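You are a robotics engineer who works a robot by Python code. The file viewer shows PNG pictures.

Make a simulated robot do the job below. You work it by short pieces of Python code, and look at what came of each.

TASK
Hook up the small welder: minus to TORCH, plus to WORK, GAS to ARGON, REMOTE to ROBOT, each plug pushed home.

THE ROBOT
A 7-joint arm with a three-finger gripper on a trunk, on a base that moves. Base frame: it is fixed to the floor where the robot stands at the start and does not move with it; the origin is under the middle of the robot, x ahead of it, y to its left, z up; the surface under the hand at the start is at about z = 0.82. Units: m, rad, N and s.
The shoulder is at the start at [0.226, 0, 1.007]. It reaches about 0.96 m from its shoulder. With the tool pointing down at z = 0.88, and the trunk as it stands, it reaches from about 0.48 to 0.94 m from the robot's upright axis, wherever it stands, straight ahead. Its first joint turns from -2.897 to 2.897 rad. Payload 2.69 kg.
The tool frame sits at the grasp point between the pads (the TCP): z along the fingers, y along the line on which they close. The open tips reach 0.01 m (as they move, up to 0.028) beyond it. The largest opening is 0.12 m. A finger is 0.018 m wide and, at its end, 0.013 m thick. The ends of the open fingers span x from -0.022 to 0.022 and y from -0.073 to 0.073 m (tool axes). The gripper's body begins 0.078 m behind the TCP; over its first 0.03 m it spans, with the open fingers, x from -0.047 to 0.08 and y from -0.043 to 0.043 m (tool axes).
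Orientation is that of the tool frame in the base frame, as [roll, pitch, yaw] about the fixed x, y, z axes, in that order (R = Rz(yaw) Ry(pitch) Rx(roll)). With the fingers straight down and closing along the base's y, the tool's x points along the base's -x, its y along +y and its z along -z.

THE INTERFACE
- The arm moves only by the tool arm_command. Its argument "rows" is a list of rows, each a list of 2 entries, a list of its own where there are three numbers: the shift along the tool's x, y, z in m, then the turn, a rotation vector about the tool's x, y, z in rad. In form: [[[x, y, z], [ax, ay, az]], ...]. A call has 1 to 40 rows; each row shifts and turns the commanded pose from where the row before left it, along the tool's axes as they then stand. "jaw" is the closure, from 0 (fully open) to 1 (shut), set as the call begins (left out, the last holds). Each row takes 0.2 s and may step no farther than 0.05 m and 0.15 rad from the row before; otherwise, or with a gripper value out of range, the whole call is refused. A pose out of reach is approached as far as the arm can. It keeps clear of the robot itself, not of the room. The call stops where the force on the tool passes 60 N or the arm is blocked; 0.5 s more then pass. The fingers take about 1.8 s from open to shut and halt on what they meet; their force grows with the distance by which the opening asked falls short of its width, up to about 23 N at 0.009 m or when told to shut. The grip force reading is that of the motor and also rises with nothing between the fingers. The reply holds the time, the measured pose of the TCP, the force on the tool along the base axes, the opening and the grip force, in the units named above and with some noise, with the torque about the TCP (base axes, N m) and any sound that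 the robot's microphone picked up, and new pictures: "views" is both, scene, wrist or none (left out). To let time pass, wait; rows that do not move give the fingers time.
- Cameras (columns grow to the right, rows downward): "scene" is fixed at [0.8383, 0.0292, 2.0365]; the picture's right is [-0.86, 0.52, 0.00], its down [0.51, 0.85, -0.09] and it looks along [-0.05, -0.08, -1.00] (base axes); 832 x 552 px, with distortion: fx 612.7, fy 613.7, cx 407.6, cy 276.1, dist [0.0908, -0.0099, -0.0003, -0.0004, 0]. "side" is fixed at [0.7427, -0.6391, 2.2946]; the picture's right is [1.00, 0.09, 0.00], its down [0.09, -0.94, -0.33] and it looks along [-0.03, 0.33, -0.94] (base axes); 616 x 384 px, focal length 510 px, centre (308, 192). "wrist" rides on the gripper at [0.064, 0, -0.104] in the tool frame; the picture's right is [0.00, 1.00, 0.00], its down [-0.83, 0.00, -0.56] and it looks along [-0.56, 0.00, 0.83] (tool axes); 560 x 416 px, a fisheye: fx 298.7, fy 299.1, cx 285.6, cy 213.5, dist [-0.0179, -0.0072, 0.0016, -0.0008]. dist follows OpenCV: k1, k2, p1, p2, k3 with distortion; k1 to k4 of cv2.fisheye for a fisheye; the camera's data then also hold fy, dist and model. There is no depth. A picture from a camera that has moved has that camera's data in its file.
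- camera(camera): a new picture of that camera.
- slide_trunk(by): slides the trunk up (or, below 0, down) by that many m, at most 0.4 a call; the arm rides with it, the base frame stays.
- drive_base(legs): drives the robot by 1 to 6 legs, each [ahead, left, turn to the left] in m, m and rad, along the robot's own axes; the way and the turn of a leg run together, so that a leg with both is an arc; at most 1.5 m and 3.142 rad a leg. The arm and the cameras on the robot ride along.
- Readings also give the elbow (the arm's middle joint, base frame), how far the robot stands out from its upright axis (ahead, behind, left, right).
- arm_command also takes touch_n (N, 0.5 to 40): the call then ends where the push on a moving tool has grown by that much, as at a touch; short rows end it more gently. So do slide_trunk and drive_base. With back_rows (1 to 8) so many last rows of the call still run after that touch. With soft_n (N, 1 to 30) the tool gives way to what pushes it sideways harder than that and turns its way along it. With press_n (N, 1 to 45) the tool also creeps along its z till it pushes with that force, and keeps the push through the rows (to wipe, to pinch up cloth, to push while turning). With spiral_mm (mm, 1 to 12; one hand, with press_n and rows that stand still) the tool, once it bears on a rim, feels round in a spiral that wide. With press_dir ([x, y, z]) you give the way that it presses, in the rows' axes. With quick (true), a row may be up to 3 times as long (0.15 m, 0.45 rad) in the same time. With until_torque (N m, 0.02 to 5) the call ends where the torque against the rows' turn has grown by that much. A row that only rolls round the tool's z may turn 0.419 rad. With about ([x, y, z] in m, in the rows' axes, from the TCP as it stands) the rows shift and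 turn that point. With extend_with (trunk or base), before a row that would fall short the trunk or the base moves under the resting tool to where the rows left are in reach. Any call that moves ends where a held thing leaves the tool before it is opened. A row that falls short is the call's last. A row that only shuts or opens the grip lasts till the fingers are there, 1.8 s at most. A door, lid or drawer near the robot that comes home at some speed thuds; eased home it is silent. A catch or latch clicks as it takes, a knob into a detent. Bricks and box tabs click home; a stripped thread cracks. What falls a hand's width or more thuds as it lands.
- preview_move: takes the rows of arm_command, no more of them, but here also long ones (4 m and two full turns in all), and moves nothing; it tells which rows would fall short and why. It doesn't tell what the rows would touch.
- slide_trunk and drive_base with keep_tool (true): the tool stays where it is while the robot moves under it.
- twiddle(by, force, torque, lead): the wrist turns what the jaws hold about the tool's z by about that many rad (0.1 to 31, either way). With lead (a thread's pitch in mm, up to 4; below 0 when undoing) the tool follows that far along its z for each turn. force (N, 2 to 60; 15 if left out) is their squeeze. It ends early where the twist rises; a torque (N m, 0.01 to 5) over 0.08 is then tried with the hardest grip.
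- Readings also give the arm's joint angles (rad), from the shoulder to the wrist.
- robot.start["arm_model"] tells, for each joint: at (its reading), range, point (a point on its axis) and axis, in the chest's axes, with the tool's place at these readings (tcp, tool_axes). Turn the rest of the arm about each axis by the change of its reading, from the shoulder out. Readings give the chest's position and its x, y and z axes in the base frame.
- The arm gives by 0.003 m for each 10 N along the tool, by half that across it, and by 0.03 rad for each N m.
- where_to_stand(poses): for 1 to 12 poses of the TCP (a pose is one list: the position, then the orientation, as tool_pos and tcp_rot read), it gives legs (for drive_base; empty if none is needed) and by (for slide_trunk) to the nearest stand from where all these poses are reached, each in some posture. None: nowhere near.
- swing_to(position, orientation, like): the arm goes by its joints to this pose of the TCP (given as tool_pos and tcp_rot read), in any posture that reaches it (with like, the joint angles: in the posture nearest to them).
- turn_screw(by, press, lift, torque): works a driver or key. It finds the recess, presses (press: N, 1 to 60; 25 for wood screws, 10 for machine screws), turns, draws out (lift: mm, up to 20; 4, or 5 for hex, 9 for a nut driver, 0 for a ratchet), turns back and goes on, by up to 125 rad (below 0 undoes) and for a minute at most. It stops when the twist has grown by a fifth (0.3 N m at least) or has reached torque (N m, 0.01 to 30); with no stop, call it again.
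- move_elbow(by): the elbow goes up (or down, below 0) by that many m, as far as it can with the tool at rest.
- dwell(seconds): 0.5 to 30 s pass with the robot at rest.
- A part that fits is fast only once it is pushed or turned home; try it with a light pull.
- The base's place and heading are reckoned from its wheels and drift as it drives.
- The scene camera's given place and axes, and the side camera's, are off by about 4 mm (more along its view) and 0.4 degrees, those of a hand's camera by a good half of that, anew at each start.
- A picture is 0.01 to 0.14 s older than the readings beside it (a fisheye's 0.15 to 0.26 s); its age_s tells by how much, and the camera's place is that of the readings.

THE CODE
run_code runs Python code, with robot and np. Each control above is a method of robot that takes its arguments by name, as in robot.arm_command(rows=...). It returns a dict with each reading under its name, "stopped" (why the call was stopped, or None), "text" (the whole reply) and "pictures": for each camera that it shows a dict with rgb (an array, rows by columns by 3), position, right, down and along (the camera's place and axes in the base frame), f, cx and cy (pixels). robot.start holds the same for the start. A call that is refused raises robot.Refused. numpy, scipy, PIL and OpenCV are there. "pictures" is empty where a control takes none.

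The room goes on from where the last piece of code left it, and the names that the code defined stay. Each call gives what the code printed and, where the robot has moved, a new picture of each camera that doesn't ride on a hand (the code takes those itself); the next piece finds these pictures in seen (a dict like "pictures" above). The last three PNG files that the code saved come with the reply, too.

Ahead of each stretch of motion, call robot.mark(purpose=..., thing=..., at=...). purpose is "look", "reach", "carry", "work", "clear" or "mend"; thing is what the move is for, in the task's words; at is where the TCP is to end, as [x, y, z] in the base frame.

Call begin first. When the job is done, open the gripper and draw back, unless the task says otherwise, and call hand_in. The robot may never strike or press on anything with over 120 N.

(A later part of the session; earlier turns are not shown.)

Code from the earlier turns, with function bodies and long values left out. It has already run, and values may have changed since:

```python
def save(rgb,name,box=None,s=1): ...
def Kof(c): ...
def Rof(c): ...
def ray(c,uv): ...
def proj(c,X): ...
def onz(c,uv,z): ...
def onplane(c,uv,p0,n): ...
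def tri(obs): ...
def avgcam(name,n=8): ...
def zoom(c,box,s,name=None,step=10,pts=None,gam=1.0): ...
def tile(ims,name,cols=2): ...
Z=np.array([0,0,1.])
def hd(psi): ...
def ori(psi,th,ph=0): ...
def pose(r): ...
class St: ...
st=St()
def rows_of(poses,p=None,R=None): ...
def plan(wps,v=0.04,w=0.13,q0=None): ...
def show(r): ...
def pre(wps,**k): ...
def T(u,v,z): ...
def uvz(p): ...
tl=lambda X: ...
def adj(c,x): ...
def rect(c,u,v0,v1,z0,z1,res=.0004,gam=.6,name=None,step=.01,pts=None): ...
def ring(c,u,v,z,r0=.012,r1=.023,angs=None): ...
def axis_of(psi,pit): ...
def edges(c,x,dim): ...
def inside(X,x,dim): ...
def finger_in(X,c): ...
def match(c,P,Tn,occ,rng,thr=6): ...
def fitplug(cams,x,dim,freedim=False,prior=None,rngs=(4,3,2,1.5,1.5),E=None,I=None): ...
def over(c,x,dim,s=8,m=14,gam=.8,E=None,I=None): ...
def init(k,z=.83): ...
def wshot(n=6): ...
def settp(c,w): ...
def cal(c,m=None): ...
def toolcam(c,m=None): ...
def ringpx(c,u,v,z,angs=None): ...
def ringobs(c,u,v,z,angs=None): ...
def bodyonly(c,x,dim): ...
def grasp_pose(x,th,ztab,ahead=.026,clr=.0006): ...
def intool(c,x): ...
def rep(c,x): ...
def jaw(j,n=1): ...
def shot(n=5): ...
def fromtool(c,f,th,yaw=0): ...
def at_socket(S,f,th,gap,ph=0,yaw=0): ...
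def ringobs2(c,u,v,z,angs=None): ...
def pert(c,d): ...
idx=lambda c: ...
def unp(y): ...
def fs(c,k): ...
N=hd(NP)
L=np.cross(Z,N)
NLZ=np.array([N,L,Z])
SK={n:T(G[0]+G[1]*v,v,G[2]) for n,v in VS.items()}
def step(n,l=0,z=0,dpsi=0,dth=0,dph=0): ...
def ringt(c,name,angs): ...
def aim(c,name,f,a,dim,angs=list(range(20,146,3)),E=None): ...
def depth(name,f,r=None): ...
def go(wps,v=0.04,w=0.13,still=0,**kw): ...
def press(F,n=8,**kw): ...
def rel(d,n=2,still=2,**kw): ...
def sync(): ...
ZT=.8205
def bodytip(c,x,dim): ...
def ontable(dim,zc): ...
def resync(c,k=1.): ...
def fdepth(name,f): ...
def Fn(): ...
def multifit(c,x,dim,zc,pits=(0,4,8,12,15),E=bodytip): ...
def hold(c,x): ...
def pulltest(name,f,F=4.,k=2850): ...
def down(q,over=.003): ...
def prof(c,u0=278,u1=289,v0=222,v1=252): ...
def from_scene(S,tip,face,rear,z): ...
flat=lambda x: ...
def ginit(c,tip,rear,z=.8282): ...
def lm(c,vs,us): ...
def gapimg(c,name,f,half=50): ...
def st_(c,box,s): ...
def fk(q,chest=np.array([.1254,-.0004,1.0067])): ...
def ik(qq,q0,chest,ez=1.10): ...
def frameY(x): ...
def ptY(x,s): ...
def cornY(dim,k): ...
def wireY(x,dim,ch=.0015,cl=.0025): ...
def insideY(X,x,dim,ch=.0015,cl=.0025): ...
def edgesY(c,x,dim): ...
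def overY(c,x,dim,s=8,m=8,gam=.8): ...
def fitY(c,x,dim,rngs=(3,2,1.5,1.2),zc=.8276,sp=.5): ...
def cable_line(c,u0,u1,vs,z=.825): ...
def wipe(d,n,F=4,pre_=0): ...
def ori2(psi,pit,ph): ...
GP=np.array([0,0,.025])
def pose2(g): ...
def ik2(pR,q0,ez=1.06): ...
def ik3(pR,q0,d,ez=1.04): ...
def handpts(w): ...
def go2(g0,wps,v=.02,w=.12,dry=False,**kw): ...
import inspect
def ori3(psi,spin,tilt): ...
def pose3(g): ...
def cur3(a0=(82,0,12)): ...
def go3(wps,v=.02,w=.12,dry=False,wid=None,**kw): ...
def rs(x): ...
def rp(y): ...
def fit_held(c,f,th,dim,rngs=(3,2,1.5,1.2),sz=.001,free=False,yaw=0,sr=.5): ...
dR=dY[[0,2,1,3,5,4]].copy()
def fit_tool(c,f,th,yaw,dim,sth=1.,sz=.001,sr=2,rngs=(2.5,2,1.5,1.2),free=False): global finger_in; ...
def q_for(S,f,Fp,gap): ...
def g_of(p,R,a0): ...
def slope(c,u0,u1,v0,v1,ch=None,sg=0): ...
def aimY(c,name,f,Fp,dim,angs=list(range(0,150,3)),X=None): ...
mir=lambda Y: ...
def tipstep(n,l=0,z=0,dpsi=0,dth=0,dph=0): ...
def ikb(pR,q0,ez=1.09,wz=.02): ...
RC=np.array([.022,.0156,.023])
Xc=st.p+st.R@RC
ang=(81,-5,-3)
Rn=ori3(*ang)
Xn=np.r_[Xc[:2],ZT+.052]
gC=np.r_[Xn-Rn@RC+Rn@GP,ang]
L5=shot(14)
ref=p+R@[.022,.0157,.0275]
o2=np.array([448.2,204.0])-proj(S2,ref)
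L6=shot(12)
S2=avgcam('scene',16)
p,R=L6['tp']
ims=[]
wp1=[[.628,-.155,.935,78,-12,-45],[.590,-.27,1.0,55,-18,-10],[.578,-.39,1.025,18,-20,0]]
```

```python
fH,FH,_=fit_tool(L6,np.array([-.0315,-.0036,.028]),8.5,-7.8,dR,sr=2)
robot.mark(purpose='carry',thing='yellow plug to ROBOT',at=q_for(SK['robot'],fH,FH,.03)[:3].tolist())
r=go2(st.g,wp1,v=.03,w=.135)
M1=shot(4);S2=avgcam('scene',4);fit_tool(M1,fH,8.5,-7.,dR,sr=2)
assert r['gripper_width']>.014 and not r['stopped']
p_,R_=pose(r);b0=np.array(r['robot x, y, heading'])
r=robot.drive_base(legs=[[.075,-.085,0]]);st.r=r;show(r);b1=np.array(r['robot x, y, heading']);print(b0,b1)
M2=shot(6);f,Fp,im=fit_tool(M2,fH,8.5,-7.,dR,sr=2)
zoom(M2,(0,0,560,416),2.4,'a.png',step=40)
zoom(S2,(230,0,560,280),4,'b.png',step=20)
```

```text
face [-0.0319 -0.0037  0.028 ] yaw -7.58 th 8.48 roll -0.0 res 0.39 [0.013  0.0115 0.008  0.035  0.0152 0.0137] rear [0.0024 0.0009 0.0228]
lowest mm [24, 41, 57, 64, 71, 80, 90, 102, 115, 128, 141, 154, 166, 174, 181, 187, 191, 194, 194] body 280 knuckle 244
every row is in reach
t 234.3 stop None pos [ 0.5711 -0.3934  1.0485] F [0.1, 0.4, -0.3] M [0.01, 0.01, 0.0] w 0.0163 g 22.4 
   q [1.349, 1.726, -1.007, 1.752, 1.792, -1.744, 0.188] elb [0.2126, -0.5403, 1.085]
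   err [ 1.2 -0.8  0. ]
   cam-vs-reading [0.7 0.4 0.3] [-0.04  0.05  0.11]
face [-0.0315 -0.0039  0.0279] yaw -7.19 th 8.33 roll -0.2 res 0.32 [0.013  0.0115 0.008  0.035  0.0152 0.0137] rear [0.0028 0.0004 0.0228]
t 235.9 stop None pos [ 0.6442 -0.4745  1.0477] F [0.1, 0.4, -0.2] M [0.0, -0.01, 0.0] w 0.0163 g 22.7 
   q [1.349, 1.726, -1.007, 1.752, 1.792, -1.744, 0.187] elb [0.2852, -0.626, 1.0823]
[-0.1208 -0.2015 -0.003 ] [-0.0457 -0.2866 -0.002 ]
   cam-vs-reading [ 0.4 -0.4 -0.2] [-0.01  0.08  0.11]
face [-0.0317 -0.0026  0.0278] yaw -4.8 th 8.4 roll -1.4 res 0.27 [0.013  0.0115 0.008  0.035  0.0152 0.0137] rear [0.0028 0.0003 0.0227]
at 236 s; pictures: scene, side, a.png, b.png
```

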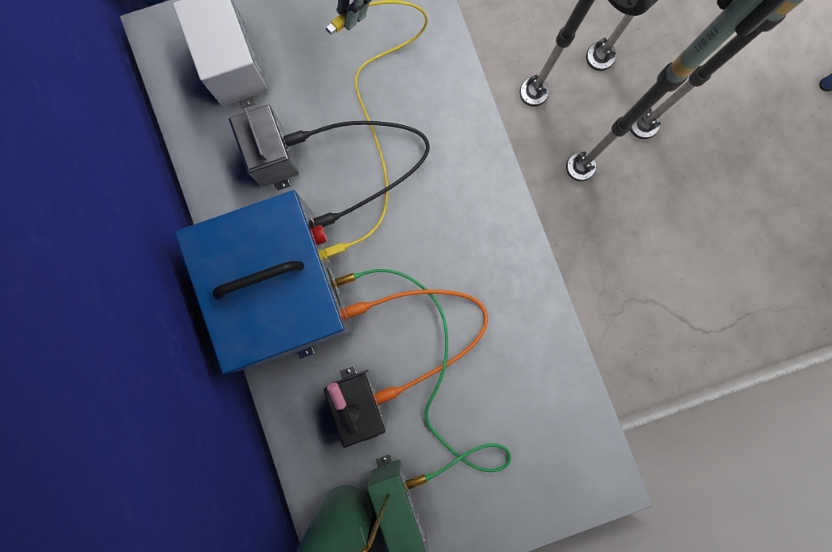

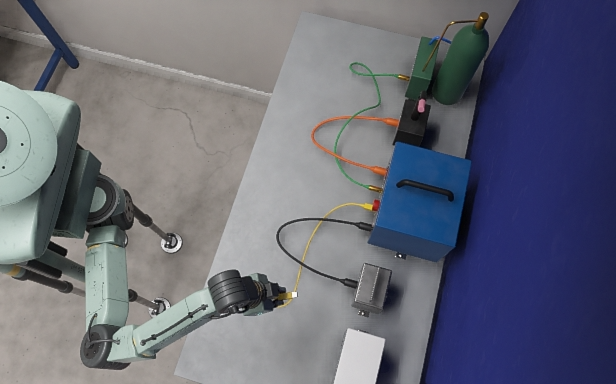

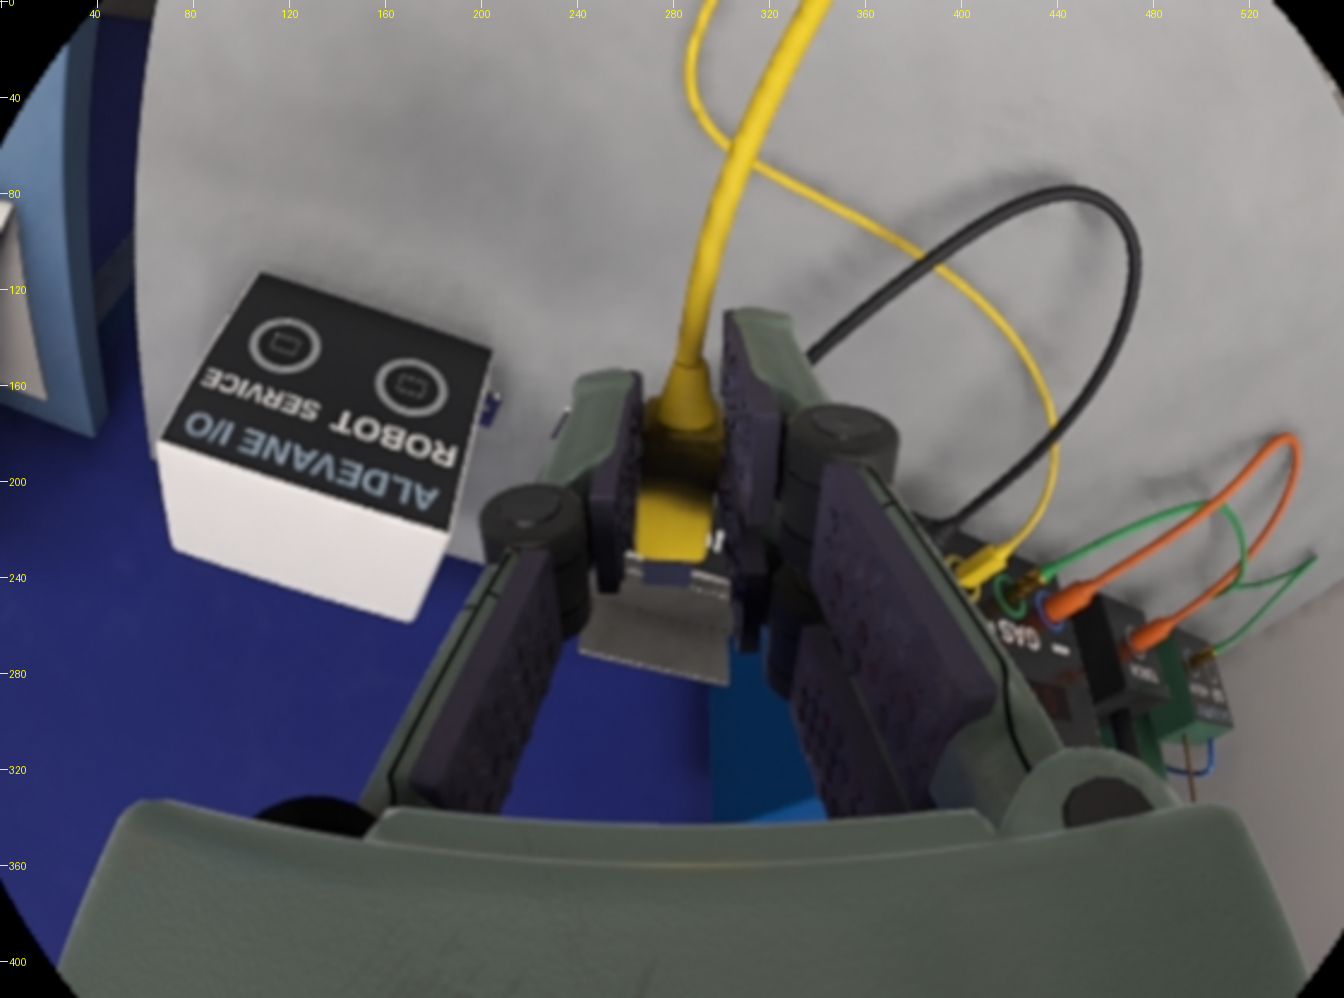

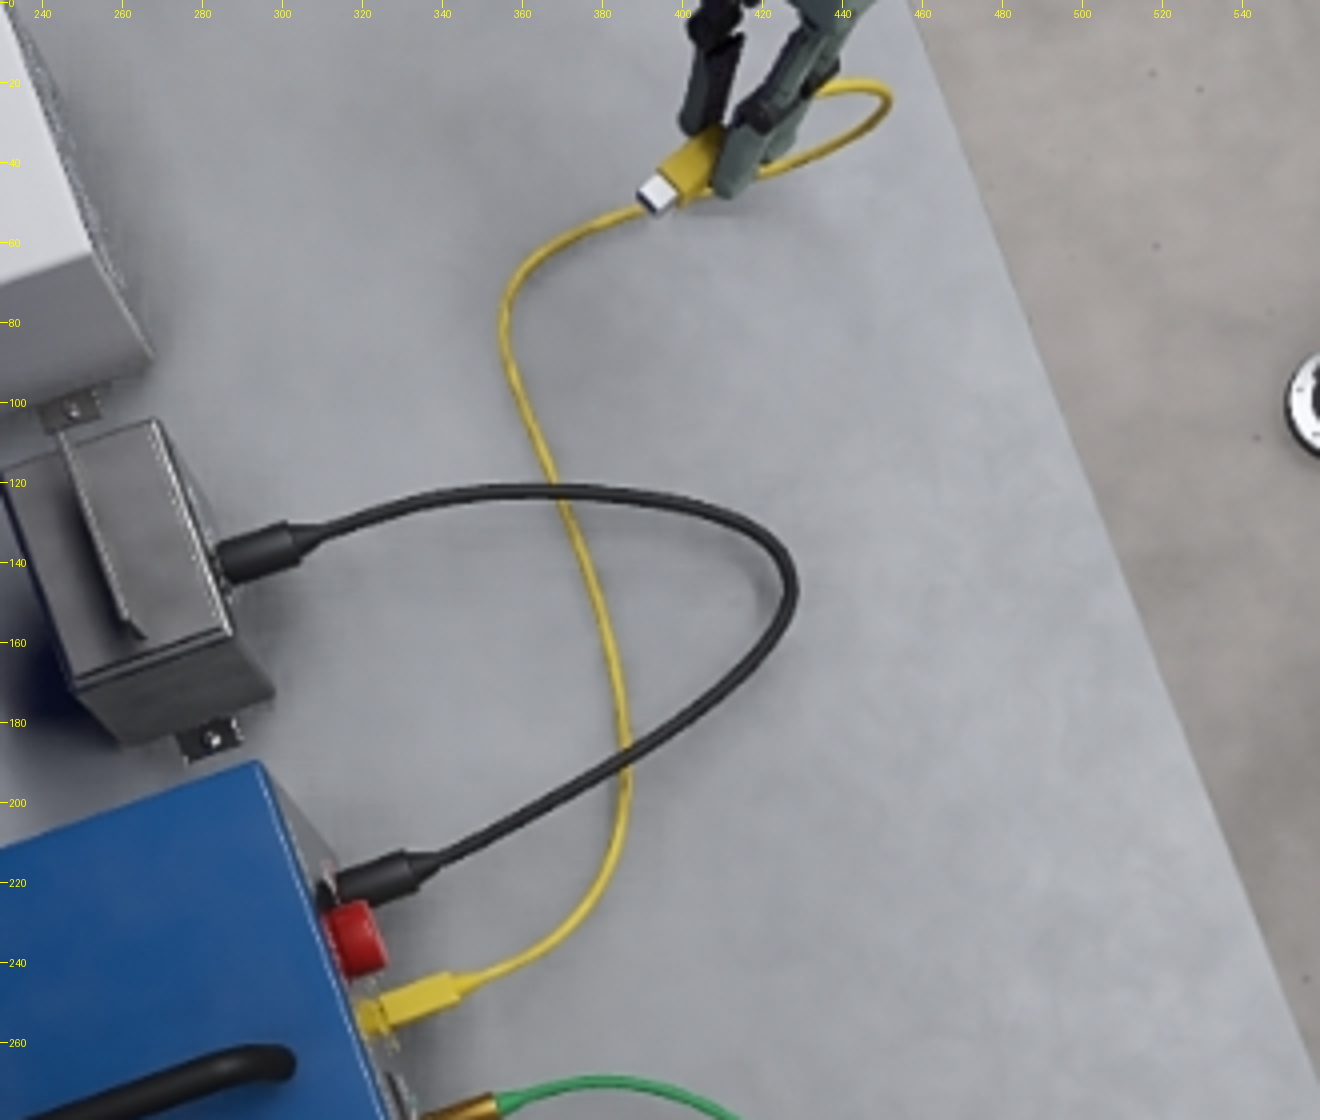

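```python
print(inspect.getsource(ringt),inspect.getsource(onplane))
fH,FH=f.copy(),Fp.copy();cc=cal(M2)
d=ray(cc,(170.8,161.0));d=d[-1] if isinstance(d,tuple) else d
X=cc['position']+d*((SK['robot']-cc['position'])@N)/(d@N);print('robot seen - map',NLZ@(X-SK['robot'])*1e3)
A_,B_=onz(cc,(108.3,113.3),ZT),onz(cc,(205,145),ZT);print('panel foot',NLZ@(A_-SK['robot']),NLZ@(B_-SK['robot']))
assert np.linalg.norm(X-SK['robot'])<.01
st.p,st.R=M2['tp'];st.g=g_of(st.p,st.R,[18,-20,0])
SR=SK['robot']+L*((X-SK['robot'])@L)
qa=q_for(SR+.001*Z,fH,FH,.028);gT=g_of(qa[:3],ori(*qa[3:]),[0,-8,0]);print(qa,gT)
robot.mark(purpose='carry',thing='yellow plug to ROBOT',at=qa[:3].tolist())
r=go2(st.g,[[.690,-.545,.985,0,-16,0],[.735,-.549,.895,gT[3],-10,gT[5]],gT],v=.025,w=.12)
if r and not r['stopped']: st.q=qa.copy()
M3=shot(14);f,Fp,im=fit_tool(M3,fH,8.5,-4.8,dR,sr=2)
zoom(M3,(0,0,560,416),2.4,'b.png',step=40,gam=.7)
tile([im,zoom(M3,(230,200,330,300),9,gam=.45)],'a.png')
```

```text
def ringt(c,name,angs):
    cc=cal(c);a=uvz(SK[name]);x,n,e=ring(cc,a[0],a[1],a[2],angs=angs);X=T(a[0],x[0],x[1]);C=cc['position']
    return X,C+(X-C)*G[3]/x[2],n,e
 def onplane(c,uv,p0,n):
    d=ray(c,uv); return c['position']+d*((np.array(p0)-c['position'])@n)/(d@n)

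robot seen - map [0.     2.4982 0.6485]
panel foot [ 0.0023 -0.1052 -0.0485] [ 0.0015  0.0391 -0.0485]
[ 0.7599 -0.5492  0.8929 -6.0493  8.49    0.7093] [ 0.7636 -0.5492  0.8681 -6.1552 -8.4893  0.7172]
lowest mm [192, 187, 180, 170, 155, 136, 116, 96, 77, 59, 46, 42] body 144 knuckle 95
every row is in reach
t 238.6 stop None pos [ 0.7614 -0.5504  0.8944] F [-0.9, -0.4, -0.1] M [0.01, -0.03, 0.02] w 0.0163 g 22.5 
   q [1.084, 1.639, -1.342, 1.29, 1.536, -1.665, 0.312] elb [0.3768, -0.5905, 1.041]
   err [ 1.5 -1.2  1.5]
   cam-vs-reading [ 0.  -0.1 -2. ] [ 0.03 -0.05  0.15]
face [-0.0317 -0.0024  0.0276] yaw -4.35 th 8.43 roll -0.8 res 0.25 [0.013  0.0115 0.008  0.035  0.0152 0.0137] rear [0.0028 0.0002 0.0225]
at 240 s; pictures: scene, side, b.png, a.png
```

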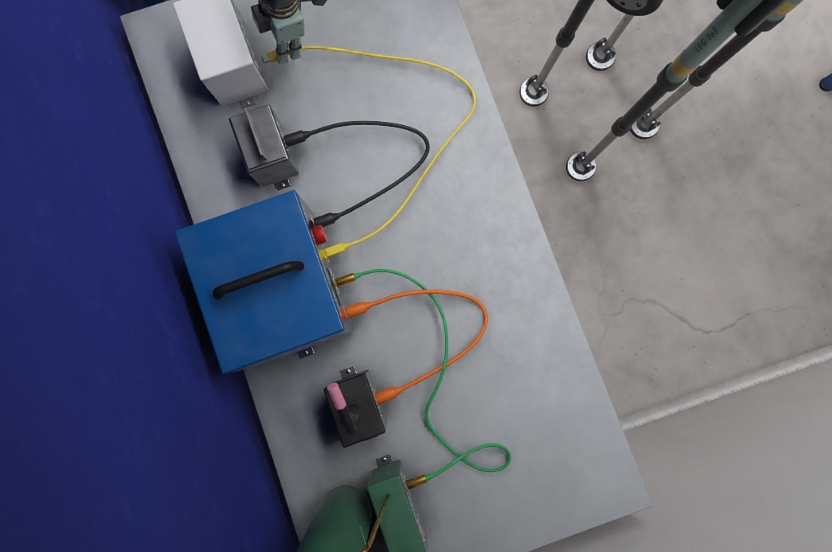

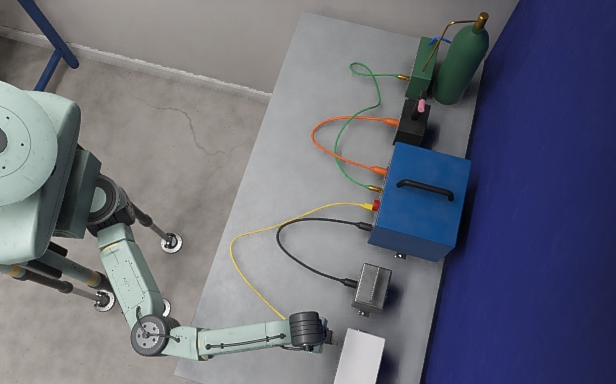

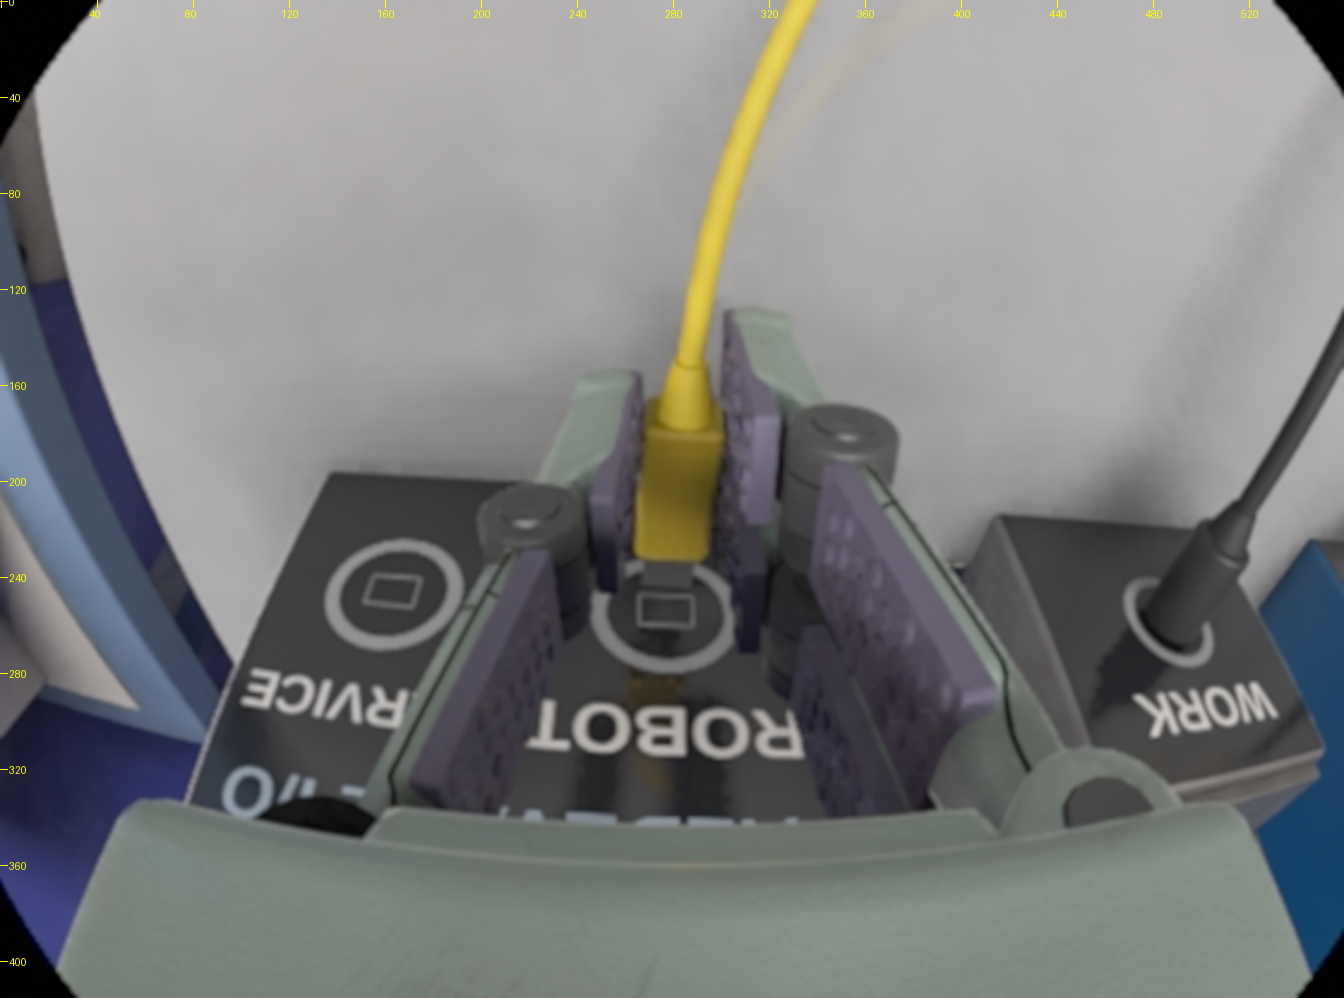

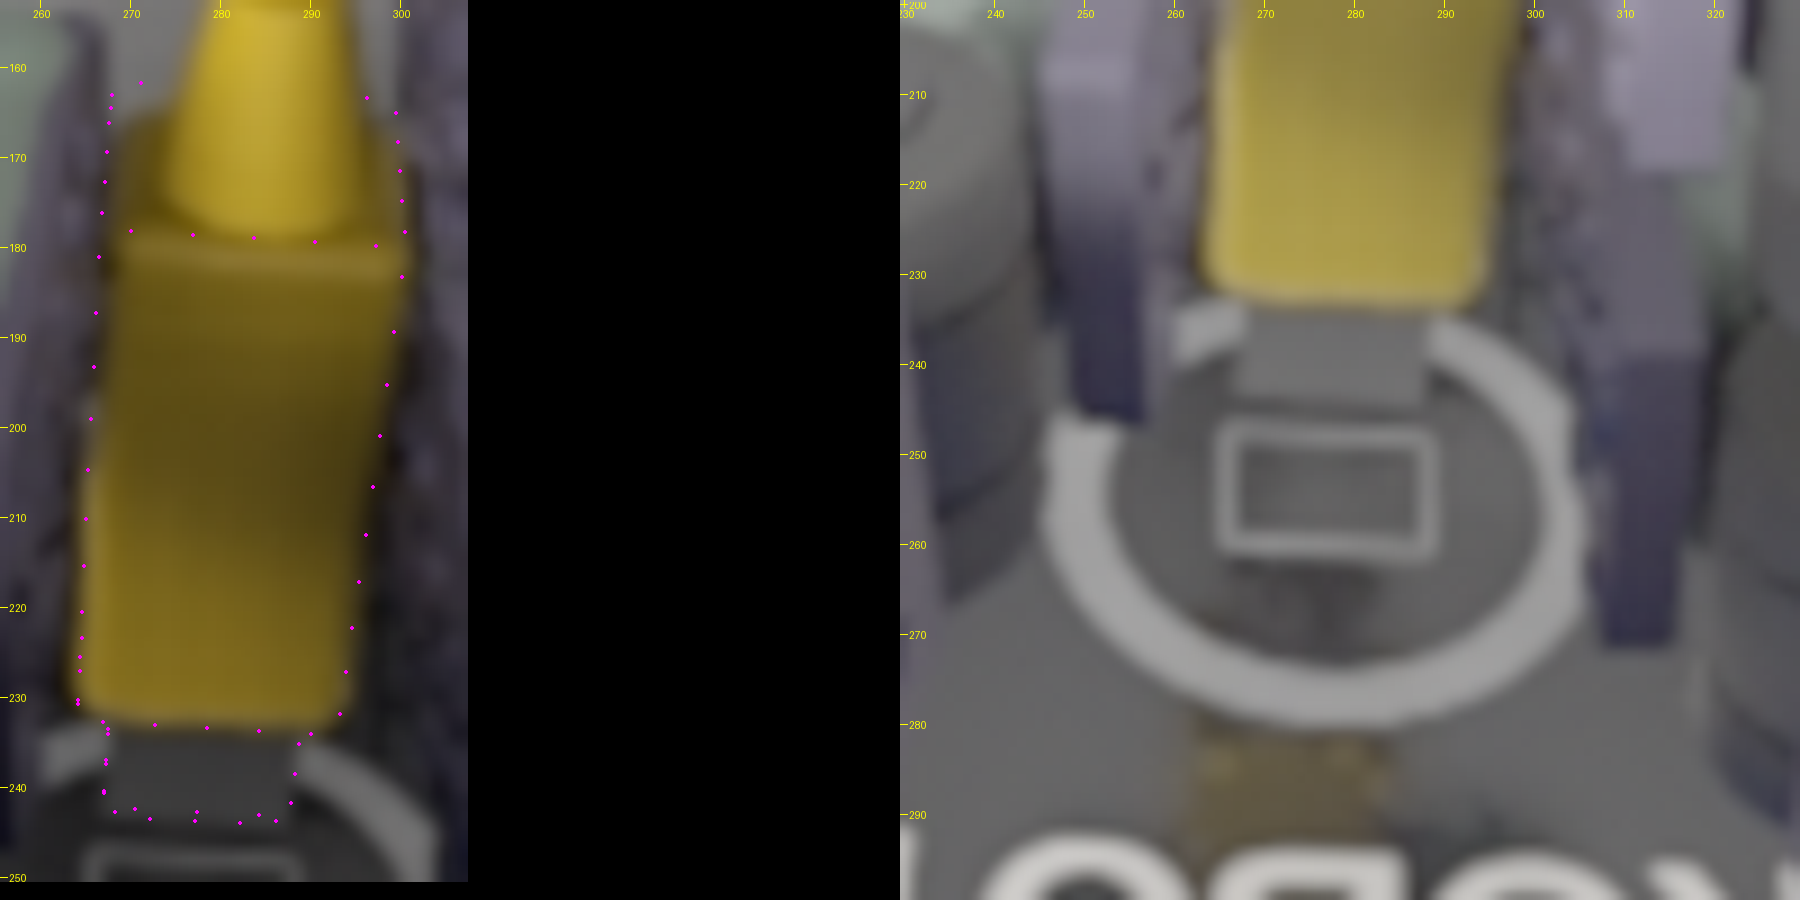

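```python
M3=shot(20);f,Fp,im=fit_tool(M3,np.array([-.0317,-.0024,.0278]),8.5,-4.4,dR,sr=2);fH,FH=f.copy(),Fp.copy()
cc=cal(M3);p,R=M3['tp'];Fw=Fp@R.T
print('foot',NLZ@(onz(cc,(137.5,196.8),ZT)-SK['robot']),NLZ@(onz(cc,(200,200.2),ZT)-SK['robot']))
try: 
    Xr,Xs,n,e=ringt(M3,'robot',list(range(0,160,3)));print('ring',NLZ@(Xr-SK['robot']),NLZ@(Xs-SK['robot']),n,e)
except Exception as e: print(e)
X=onplane(cc,(277.0,254.1),SK['robot']+.002*N,N)
X=aimY(M3,'robot',f,Fp,dR,X=X)
mir=lambda Y:Y+2*((X-Y)@N)[...,None]*N
for nm,s,u in[('tip bottom',.013,-.0025),('taper bottom',.0105,-.004),('face bottom',0,-.0068),('shell root top',0,.004),('face top',0,.0068)]:
    Y=p+R@f+s*Fw[0]+u*Fw[2];print(nm,proj(cc,Y).round(1),proj(cc,mir(Y)).round(1))
A=np.asarray(M3['rgb'],float);yl=(A[...,0]+A[...,1])/2-A[...,2]
for v in range(255,276): print(v,A[v,272:280].mean().round(1),yl[v,263:267].mean().round(1))
print('seen: face top',slope(M3,269,287,230,236),'rear',slope(M3,272,298,181,187,sg=-1),'socket',slope(M3,268,285,259,264,sg=-1),slope(M3,269,284,257,261.5,sg=1))
tile([zoom({'rgb':((A-5)*6).clip(0,255)},(240,230,315,300),11),zoom({'rgb':np.repeat(((yl+3)*20).clip(0,255)[...,None],3,2)},(240,230,315,300),11)],'b.png')
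```

```text
cam-vs-reading [ 0.  -0.1 -2. ] [ 0.03 -0.05  0.15]
face [-0.0316 -0.0025  0.0276] yaw -4.34 th 8.43 roll -0.6 res 0.3 [0.013  0.0115 0.008  0.035  0.0152 0.0137] rear [0.0029 0.0002 0.0224]
foot [ 0.003  -0.1064 -0.0485] [ 0.0031 -0.0548 -0.0485]
ring [0.     0.0024 0.0016] [ 0.0056  0.0028 -0.0031] 54 0.07
socket-tip: map [13.4 -1.8 -1.9] ring on plane [15.4  1.  -2.7] ring by size [15.4  1.  -2.7] 0 0
plug rot about N,L,Z [ 0.69 -0.06  0.57]
model slopes: socket 2.97 face top 3.29 rear top 3.75
tip bottom [277.3 237.3] [273.9 269.3]
taper bottom [277.6 232.4] [273.7 269.7]
face bottom [278.9 215.7] [272.7 275.5]
shell root top [278.5 229.5] [272.3 288.3]
face top [278.5 233.3] [272.2 291.8]
255 30.8 -0.3
256 31.3 -0.2
257 30.3 -0.0
258 34.3 0.0
259 51.9 -0.1
260 63.3 -0.0
261 46.5 -0.2
262 23.5 -0.2
263 14.1 -0.0
264 13.5 0.1
265 14.4 0.2
266 15.0 0.5
267 15.4 1.1
268 16.1 1.8
269 16.7 2.0
270 16.8 1.7
271 16.6 1.3
272 17.5 1.2
273 29.1 1.2
274 53.8 1.0
275 76.5 0.9
seen: face top (np.float64(1.42), np.float64(233.07)) rear (np.float64(4.2), np.float64(182.78)) socket (np.float64(2.99), np.float64(261.36)) (np.float64(1.19), np.float64(258.82))
at 240 s; pictures: a.png, b.png
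```

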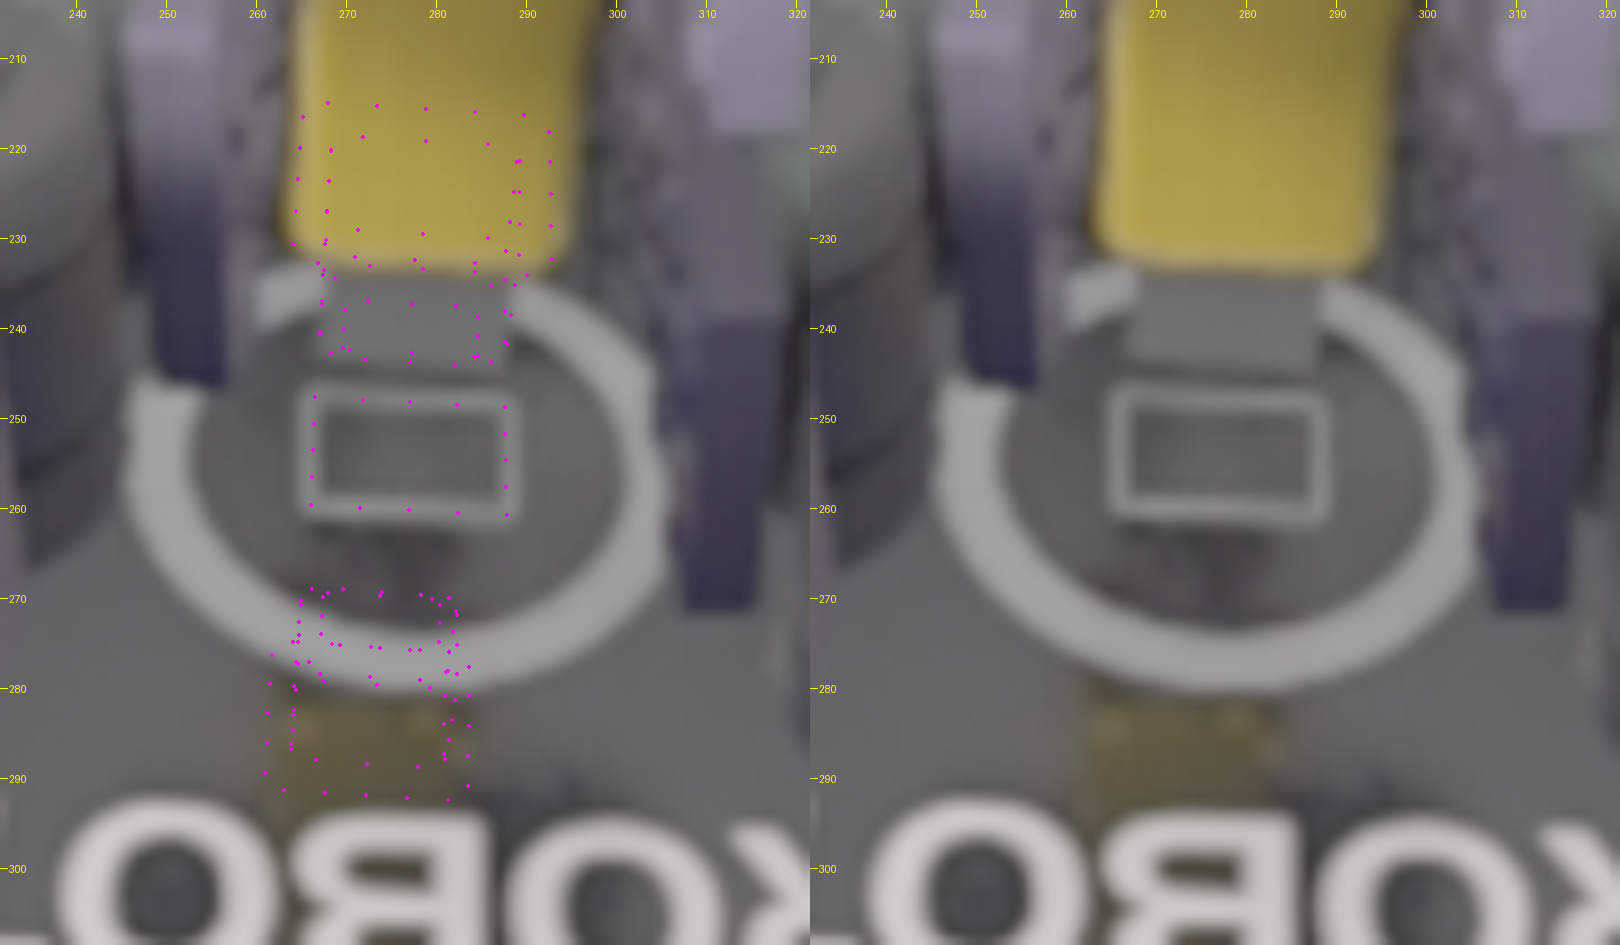

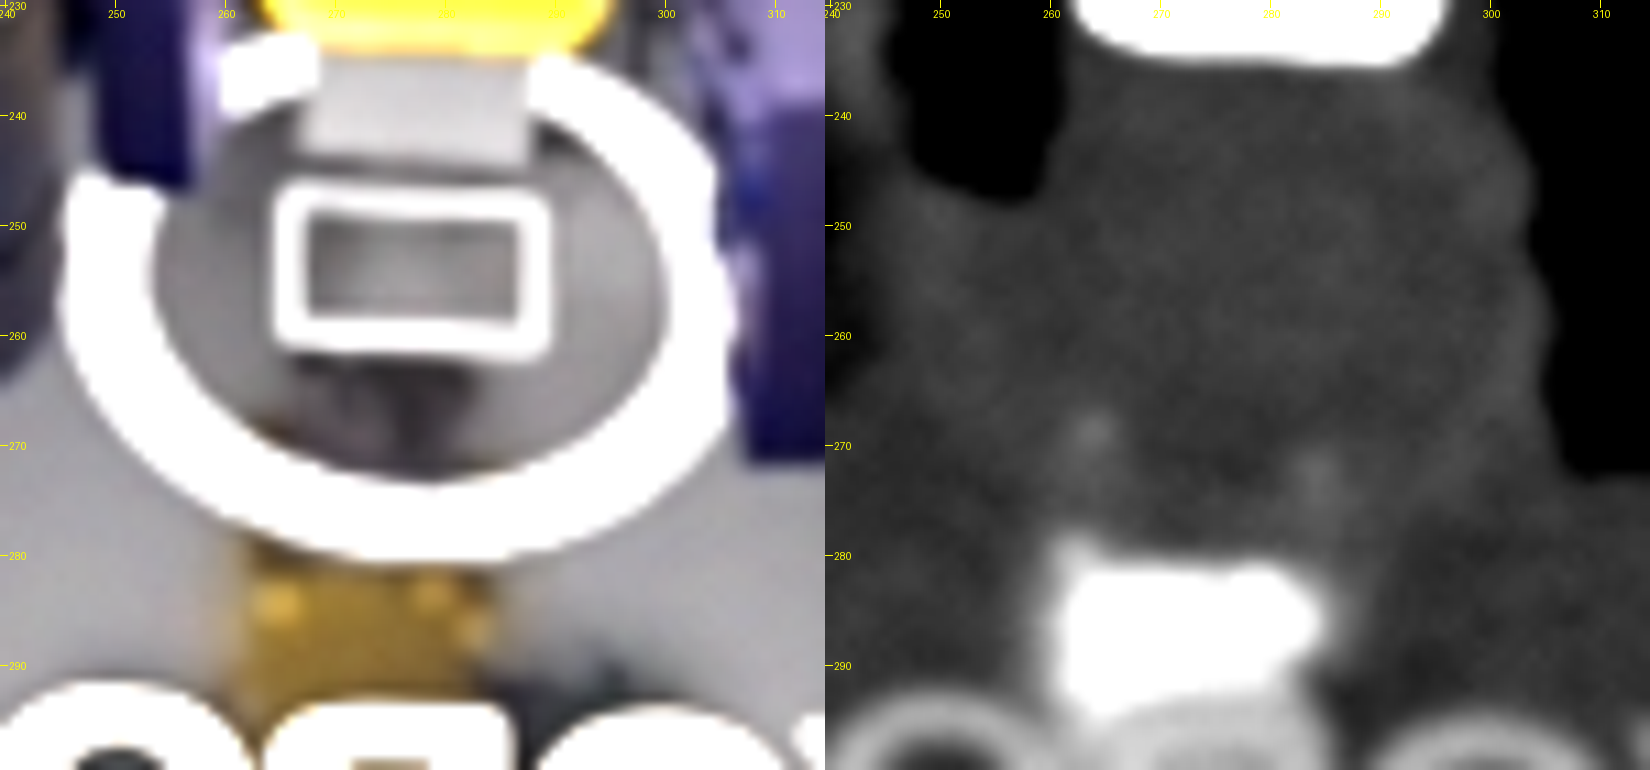

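```python
robot.mark(purpose='work',thing='yellow plug into ROBOT',at=(st.p+.025*N).tolist())
go([tipstep(.0065,.0007,.0005,-.5,0,-.3)],v=.003,still=1)
M4=shot(16);f,Fp,im=fit_tool(M4,np.array([-.0317,-.0024,.0278]),8.5,-4.4,dR,sr=2)
A=np.asarray(M4['rgb'],float);yl=(A[...,0]+A[...,1])/2-A[...,2]
for v in range(240,282): print(v,A[v,272:283].mean().round(1),yl[v,262:266].mean().round(1),A[v,268:282,0].mean().round(1))
print(A[247:250,260:294].mean((0,2)).round())
tile([zoom(M4,(240,220,315,295),11,gam=.5),zoom({'rgb':((A-5)*5).clip(0,255)},(240,220,315,295),11)],'a.png')
```

```text
t 241.0 stop None pos [ 0.7682 -0.5505  0.8932] F [0.6, 0.0, -1.0] M [-0.02, -0.04, -0.04] w 0.0163 g 22.8 
   q [1.061, 1.641, -1.342, 1.257, 1.531, -1.663, 0.309] elb [0.3826, -0.5861, 1.0397]
   err mm [ 1.7 -1.3 -0.1] deg [0.31 0.03 0.15]
   cam-vs-reading [-0.5  1.1  0.6] [-0.03 -0.05  0.03]
face [-0.0316 -0.0025  0.0276] yaw -4.44 th 8.47 roll -1.5 res 0.23 [0.013  0.0115 0.008  0.035  0.0152 0.0137] rear [0.0029 0.0001 0.0225]
240 37.2 -0.3 38.3
241 37.0 -0.2 38.1
242 36.5 -0.2 37.6
243 33.6 -0.1 34.2
244 26.4 -0.2 25.8
245 21.1 -0.1 20.2
246 19.3 -0.1 18.9
247 18.9 -0.0 18.4
248 17.8 -0.1 17.3
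249 15.4 -0.1 14.7
250 12.2 0.1 12.3
251 11.6 -0.1 13.7
252 26.4 0.0 29.2
253 43.7 0.1 45.0
254 39.9 0.0 39.8
255 23.9 0.1 23.4
256 15.3 0.4 15.3
257 15.1 1.2 15.3
258 15.6 2.5 16.0
259 15.6 3.9 16.0
260 15.7 5.1 16.0
261 16.1 5.4 16.6
262 16.1 4.6 16.7
263 16.2 3.5 16.5
264 15.7 2.5 15.7
265 14.6 2.0 16.9
266 23.2 1.8 28.9
267 46.4 1.8 52.3
268 68.4 1.8 72.6
269 78.6 2.0 81.2
270 80.2 2.8 82.7
271 79.2 4.2 81.0
272 73.6 6.2 73.1
273 58.5 8.1 56.9
274 34.7 9.4 37.3
275 20.5 10.4 27.4
276 19.3 11.3 27.0
277 20.1 11.7 27.6
278 20.1 11.8 27.5
279 19.7 12.0 27.1
280 19.4 12.0 26.9
281 19.4 11.8 26.8
[24. 23. 23. 24. 33. 44. 44. 29. 16. 15. 15. 14. 15. 14. 14. 15. 16. 17. 19. 19. 20. 21. 21. 20. 20. 20. 22. 34. 47. 42. 30. 26. 27. 28.]
at 241 s; pictures: scene, side, a.png
```

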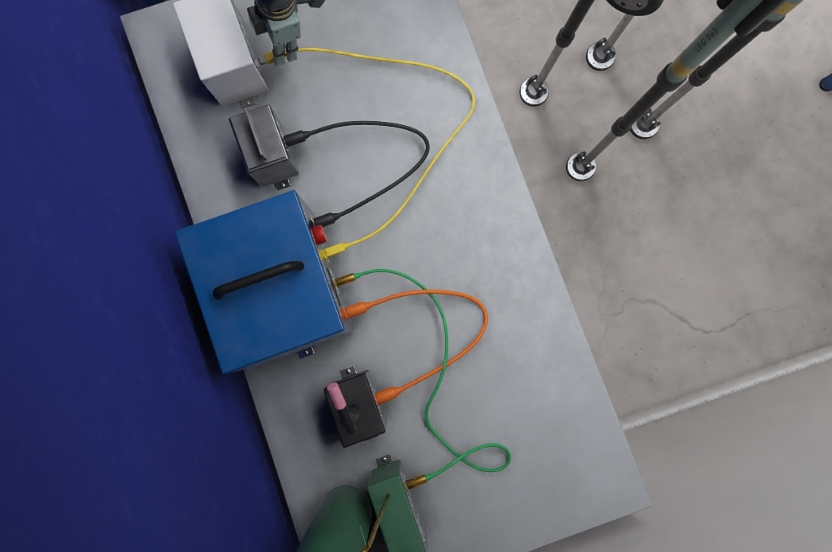

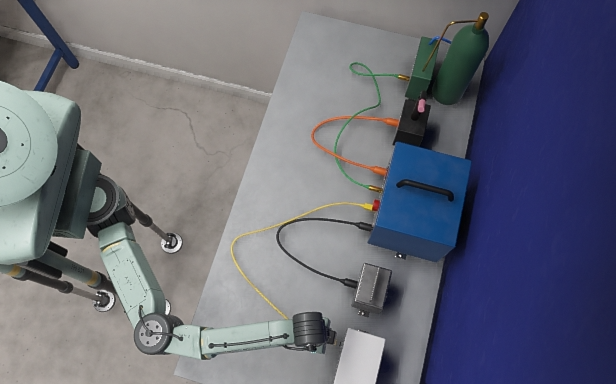

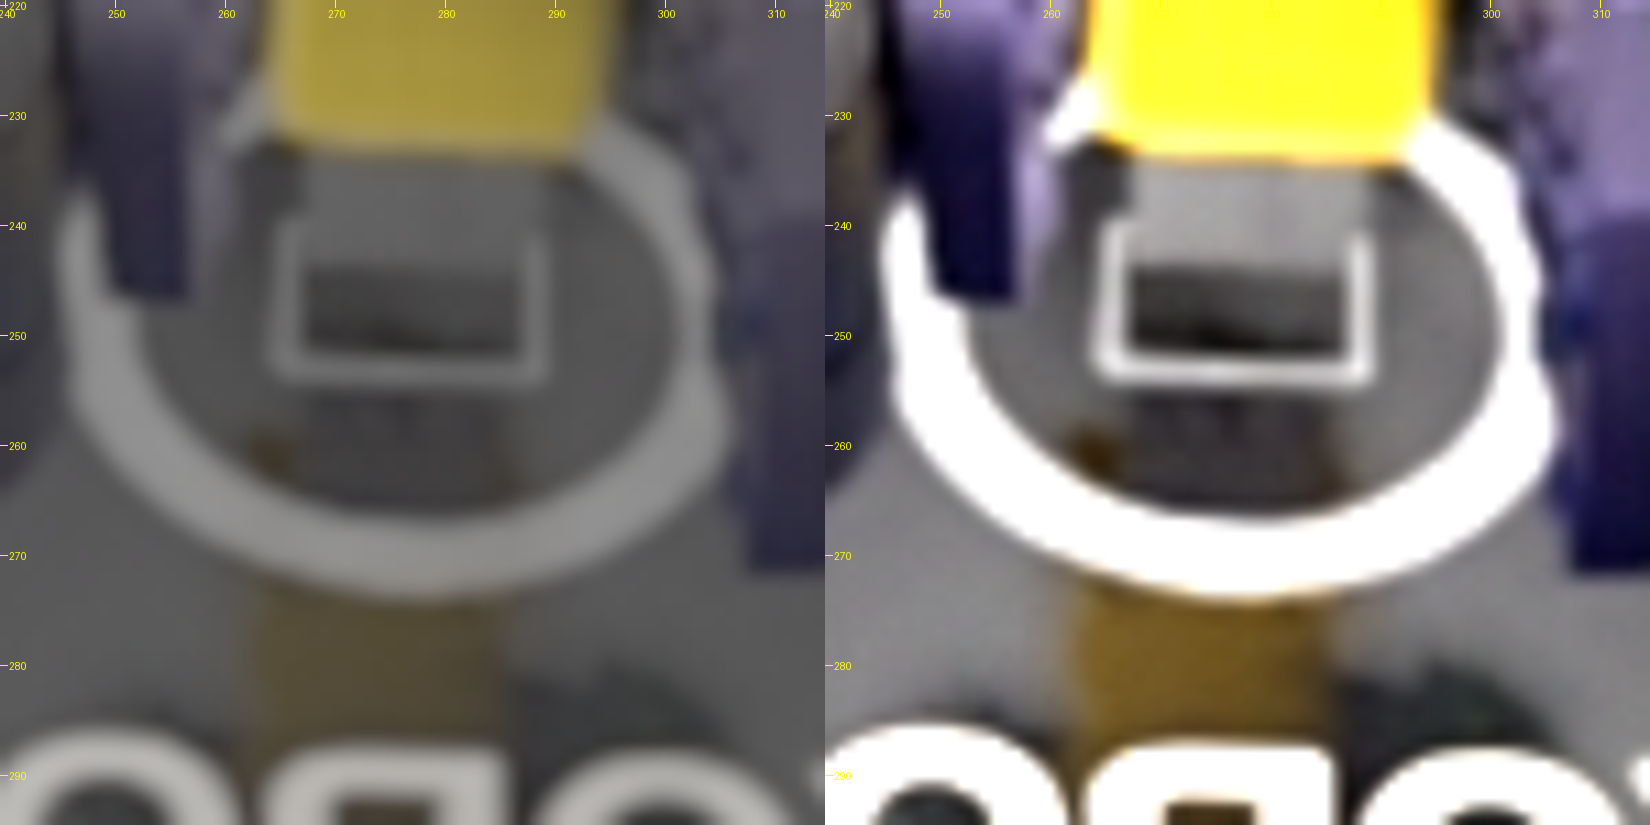

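```python
robot.mark(purpose='work',thing='yellow plug into ROBOT',at=(st.p+.019*N).tolist())
go([step(.021)],v=.0025,touch_n=7)
depth('robot',fH)
M5=shot(10)
f,Fp,im=fit_tool(M5,np.array([-.0317,-.0024,.0278]),8.5,-4.4,dR,sr=2)
tile([zoom(M5,(230,150,330,270),8,gam=.45),im],'a.png')
```

```text
t 243.3 stop stopped in row 9: the force on the tool changed by as much as was asked; the commanded pose now lies on the row's line, as far along as the tool got pos [ 0.7816 -0.5538  0.8945] F [0.6, -0.9, -0.3] M [-0.05, -0.06, -0.05] w 0.0163 g 23.0 
   q [1.025, 1.651, -1.36, 1.189, 1.534, -1.655, 0.283] elb [0.3909, -0.5775, 1.0478]
   err mm [-0.3 -1.7  1.2] deg [ 0.1   0.17 -0.  ]
   face-socket (n,l,z) mm [-6.   1.7  2.8] F(n,l,z) [ 0.8 -0.8 -0.3] ["stopped in row 9: the force on the tool changed by as much as was asked; the commanded pose now lies on the row's line, as far along as the tool got"]
   cam-vs-reading [-2.2 -0.6 -0.7] [ 0.02  0.02 -0.14]
face [-0.0316 -0.0017  0.0278] yaw -3.18 th 8.4 roll -1.2 res 0.24 [0.013  0.0115 0.008  0.035  0.0152 0.0137] rear [0.0029 0.0002 0.0227]
at 243 s; pictures: scene, side, a.png
```

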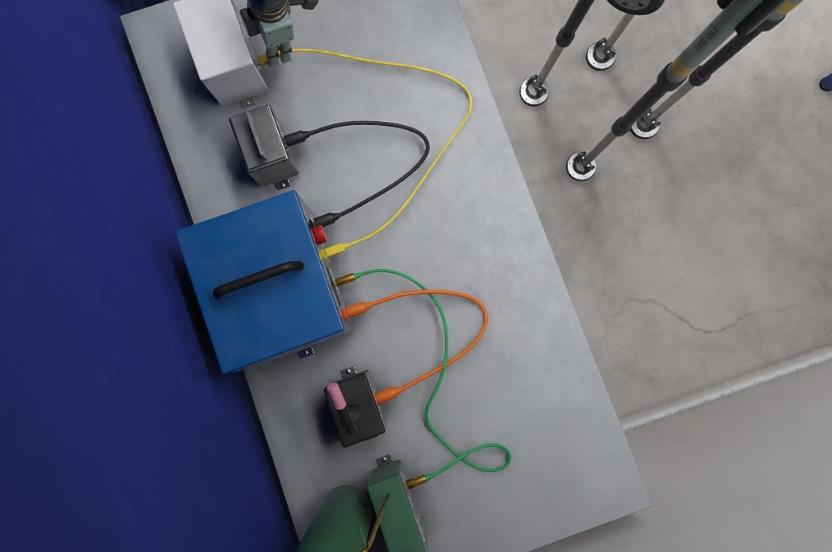

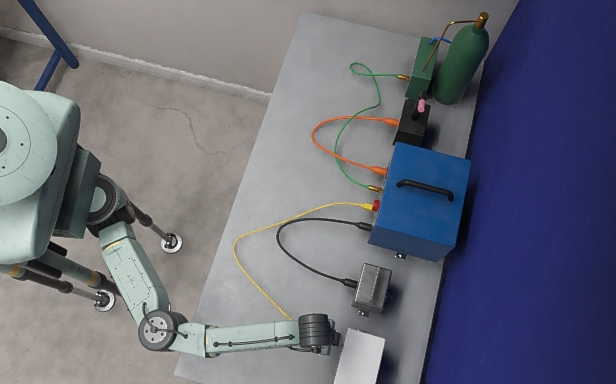

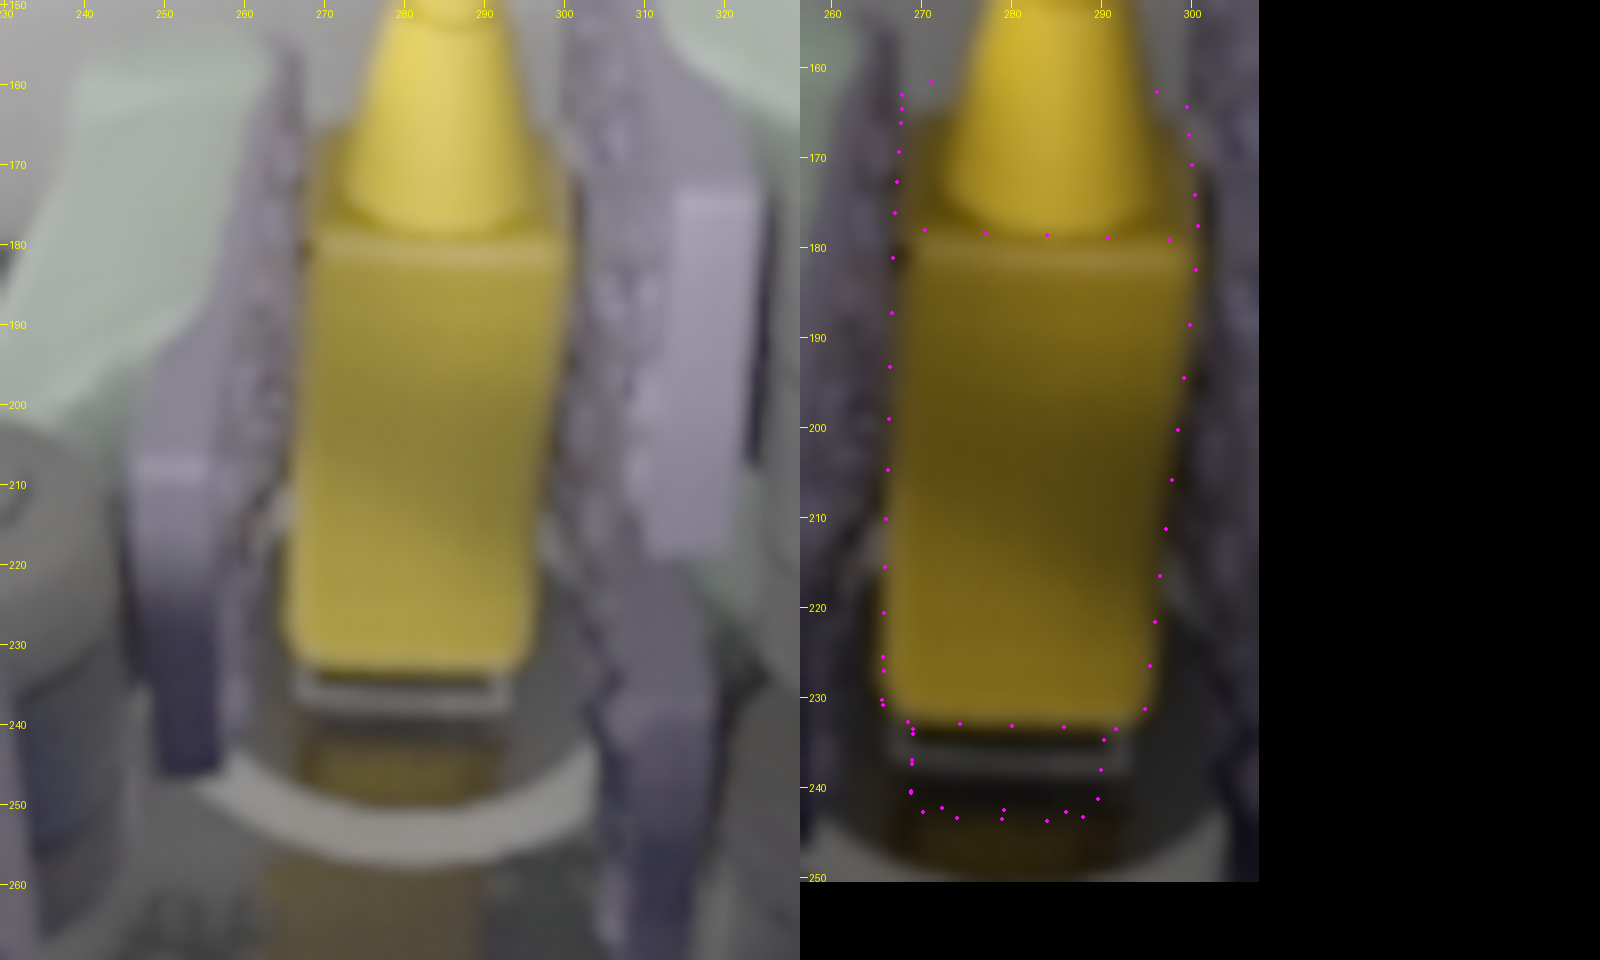

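```python
robot.mark(purpose='work',thing='yellow plug into ROBOT',at=(st.p+.005*N).tolist())
press(20,8);depth('robot',fH)
M6=shot(10)
f,Fp,im=fit_tool(M6,np.array([-.0317,-.0017,.0278]),8.5,-3.2,dR,sr=2)
tile([zoom(M6,(230,150,330,270),8,gam=.45),im],'a.png')
```

```text
t 245.1 stop None pos [ 0.7864 -0.5558  0.8947] F [-20.3, 1.7, 1.0] M [0.06, 0.46, -0.15] w 0.0163 g 22.5 
   q [0.99, 1.655, -1.365, 1.131, 1.529, -1.669, 0.265] elb [0.4038, -0.5674, 1.0488]
   face-socket (n,l,z) mm [-1.3  0.2  2.4] F(n,l,z) [-20.3  -2.1   1. ] ['mean force: [-12.0, 0.42, 0.14]', 'heard: snap']
   cam-vs-reading [-0.5  0.1 -1.2] [ 0.12  0.11 -0.13]
face [-0.0316 -0.0012  0.0278] yaw -2.04 th 8.33 roll -0.4 res 0.22 [0.013  0.0115 0.008  0.035  0.0152 0.0137] rear [0.003  0.0001 0.0227]
at 245 s; pictures: scene, side, a.png
```

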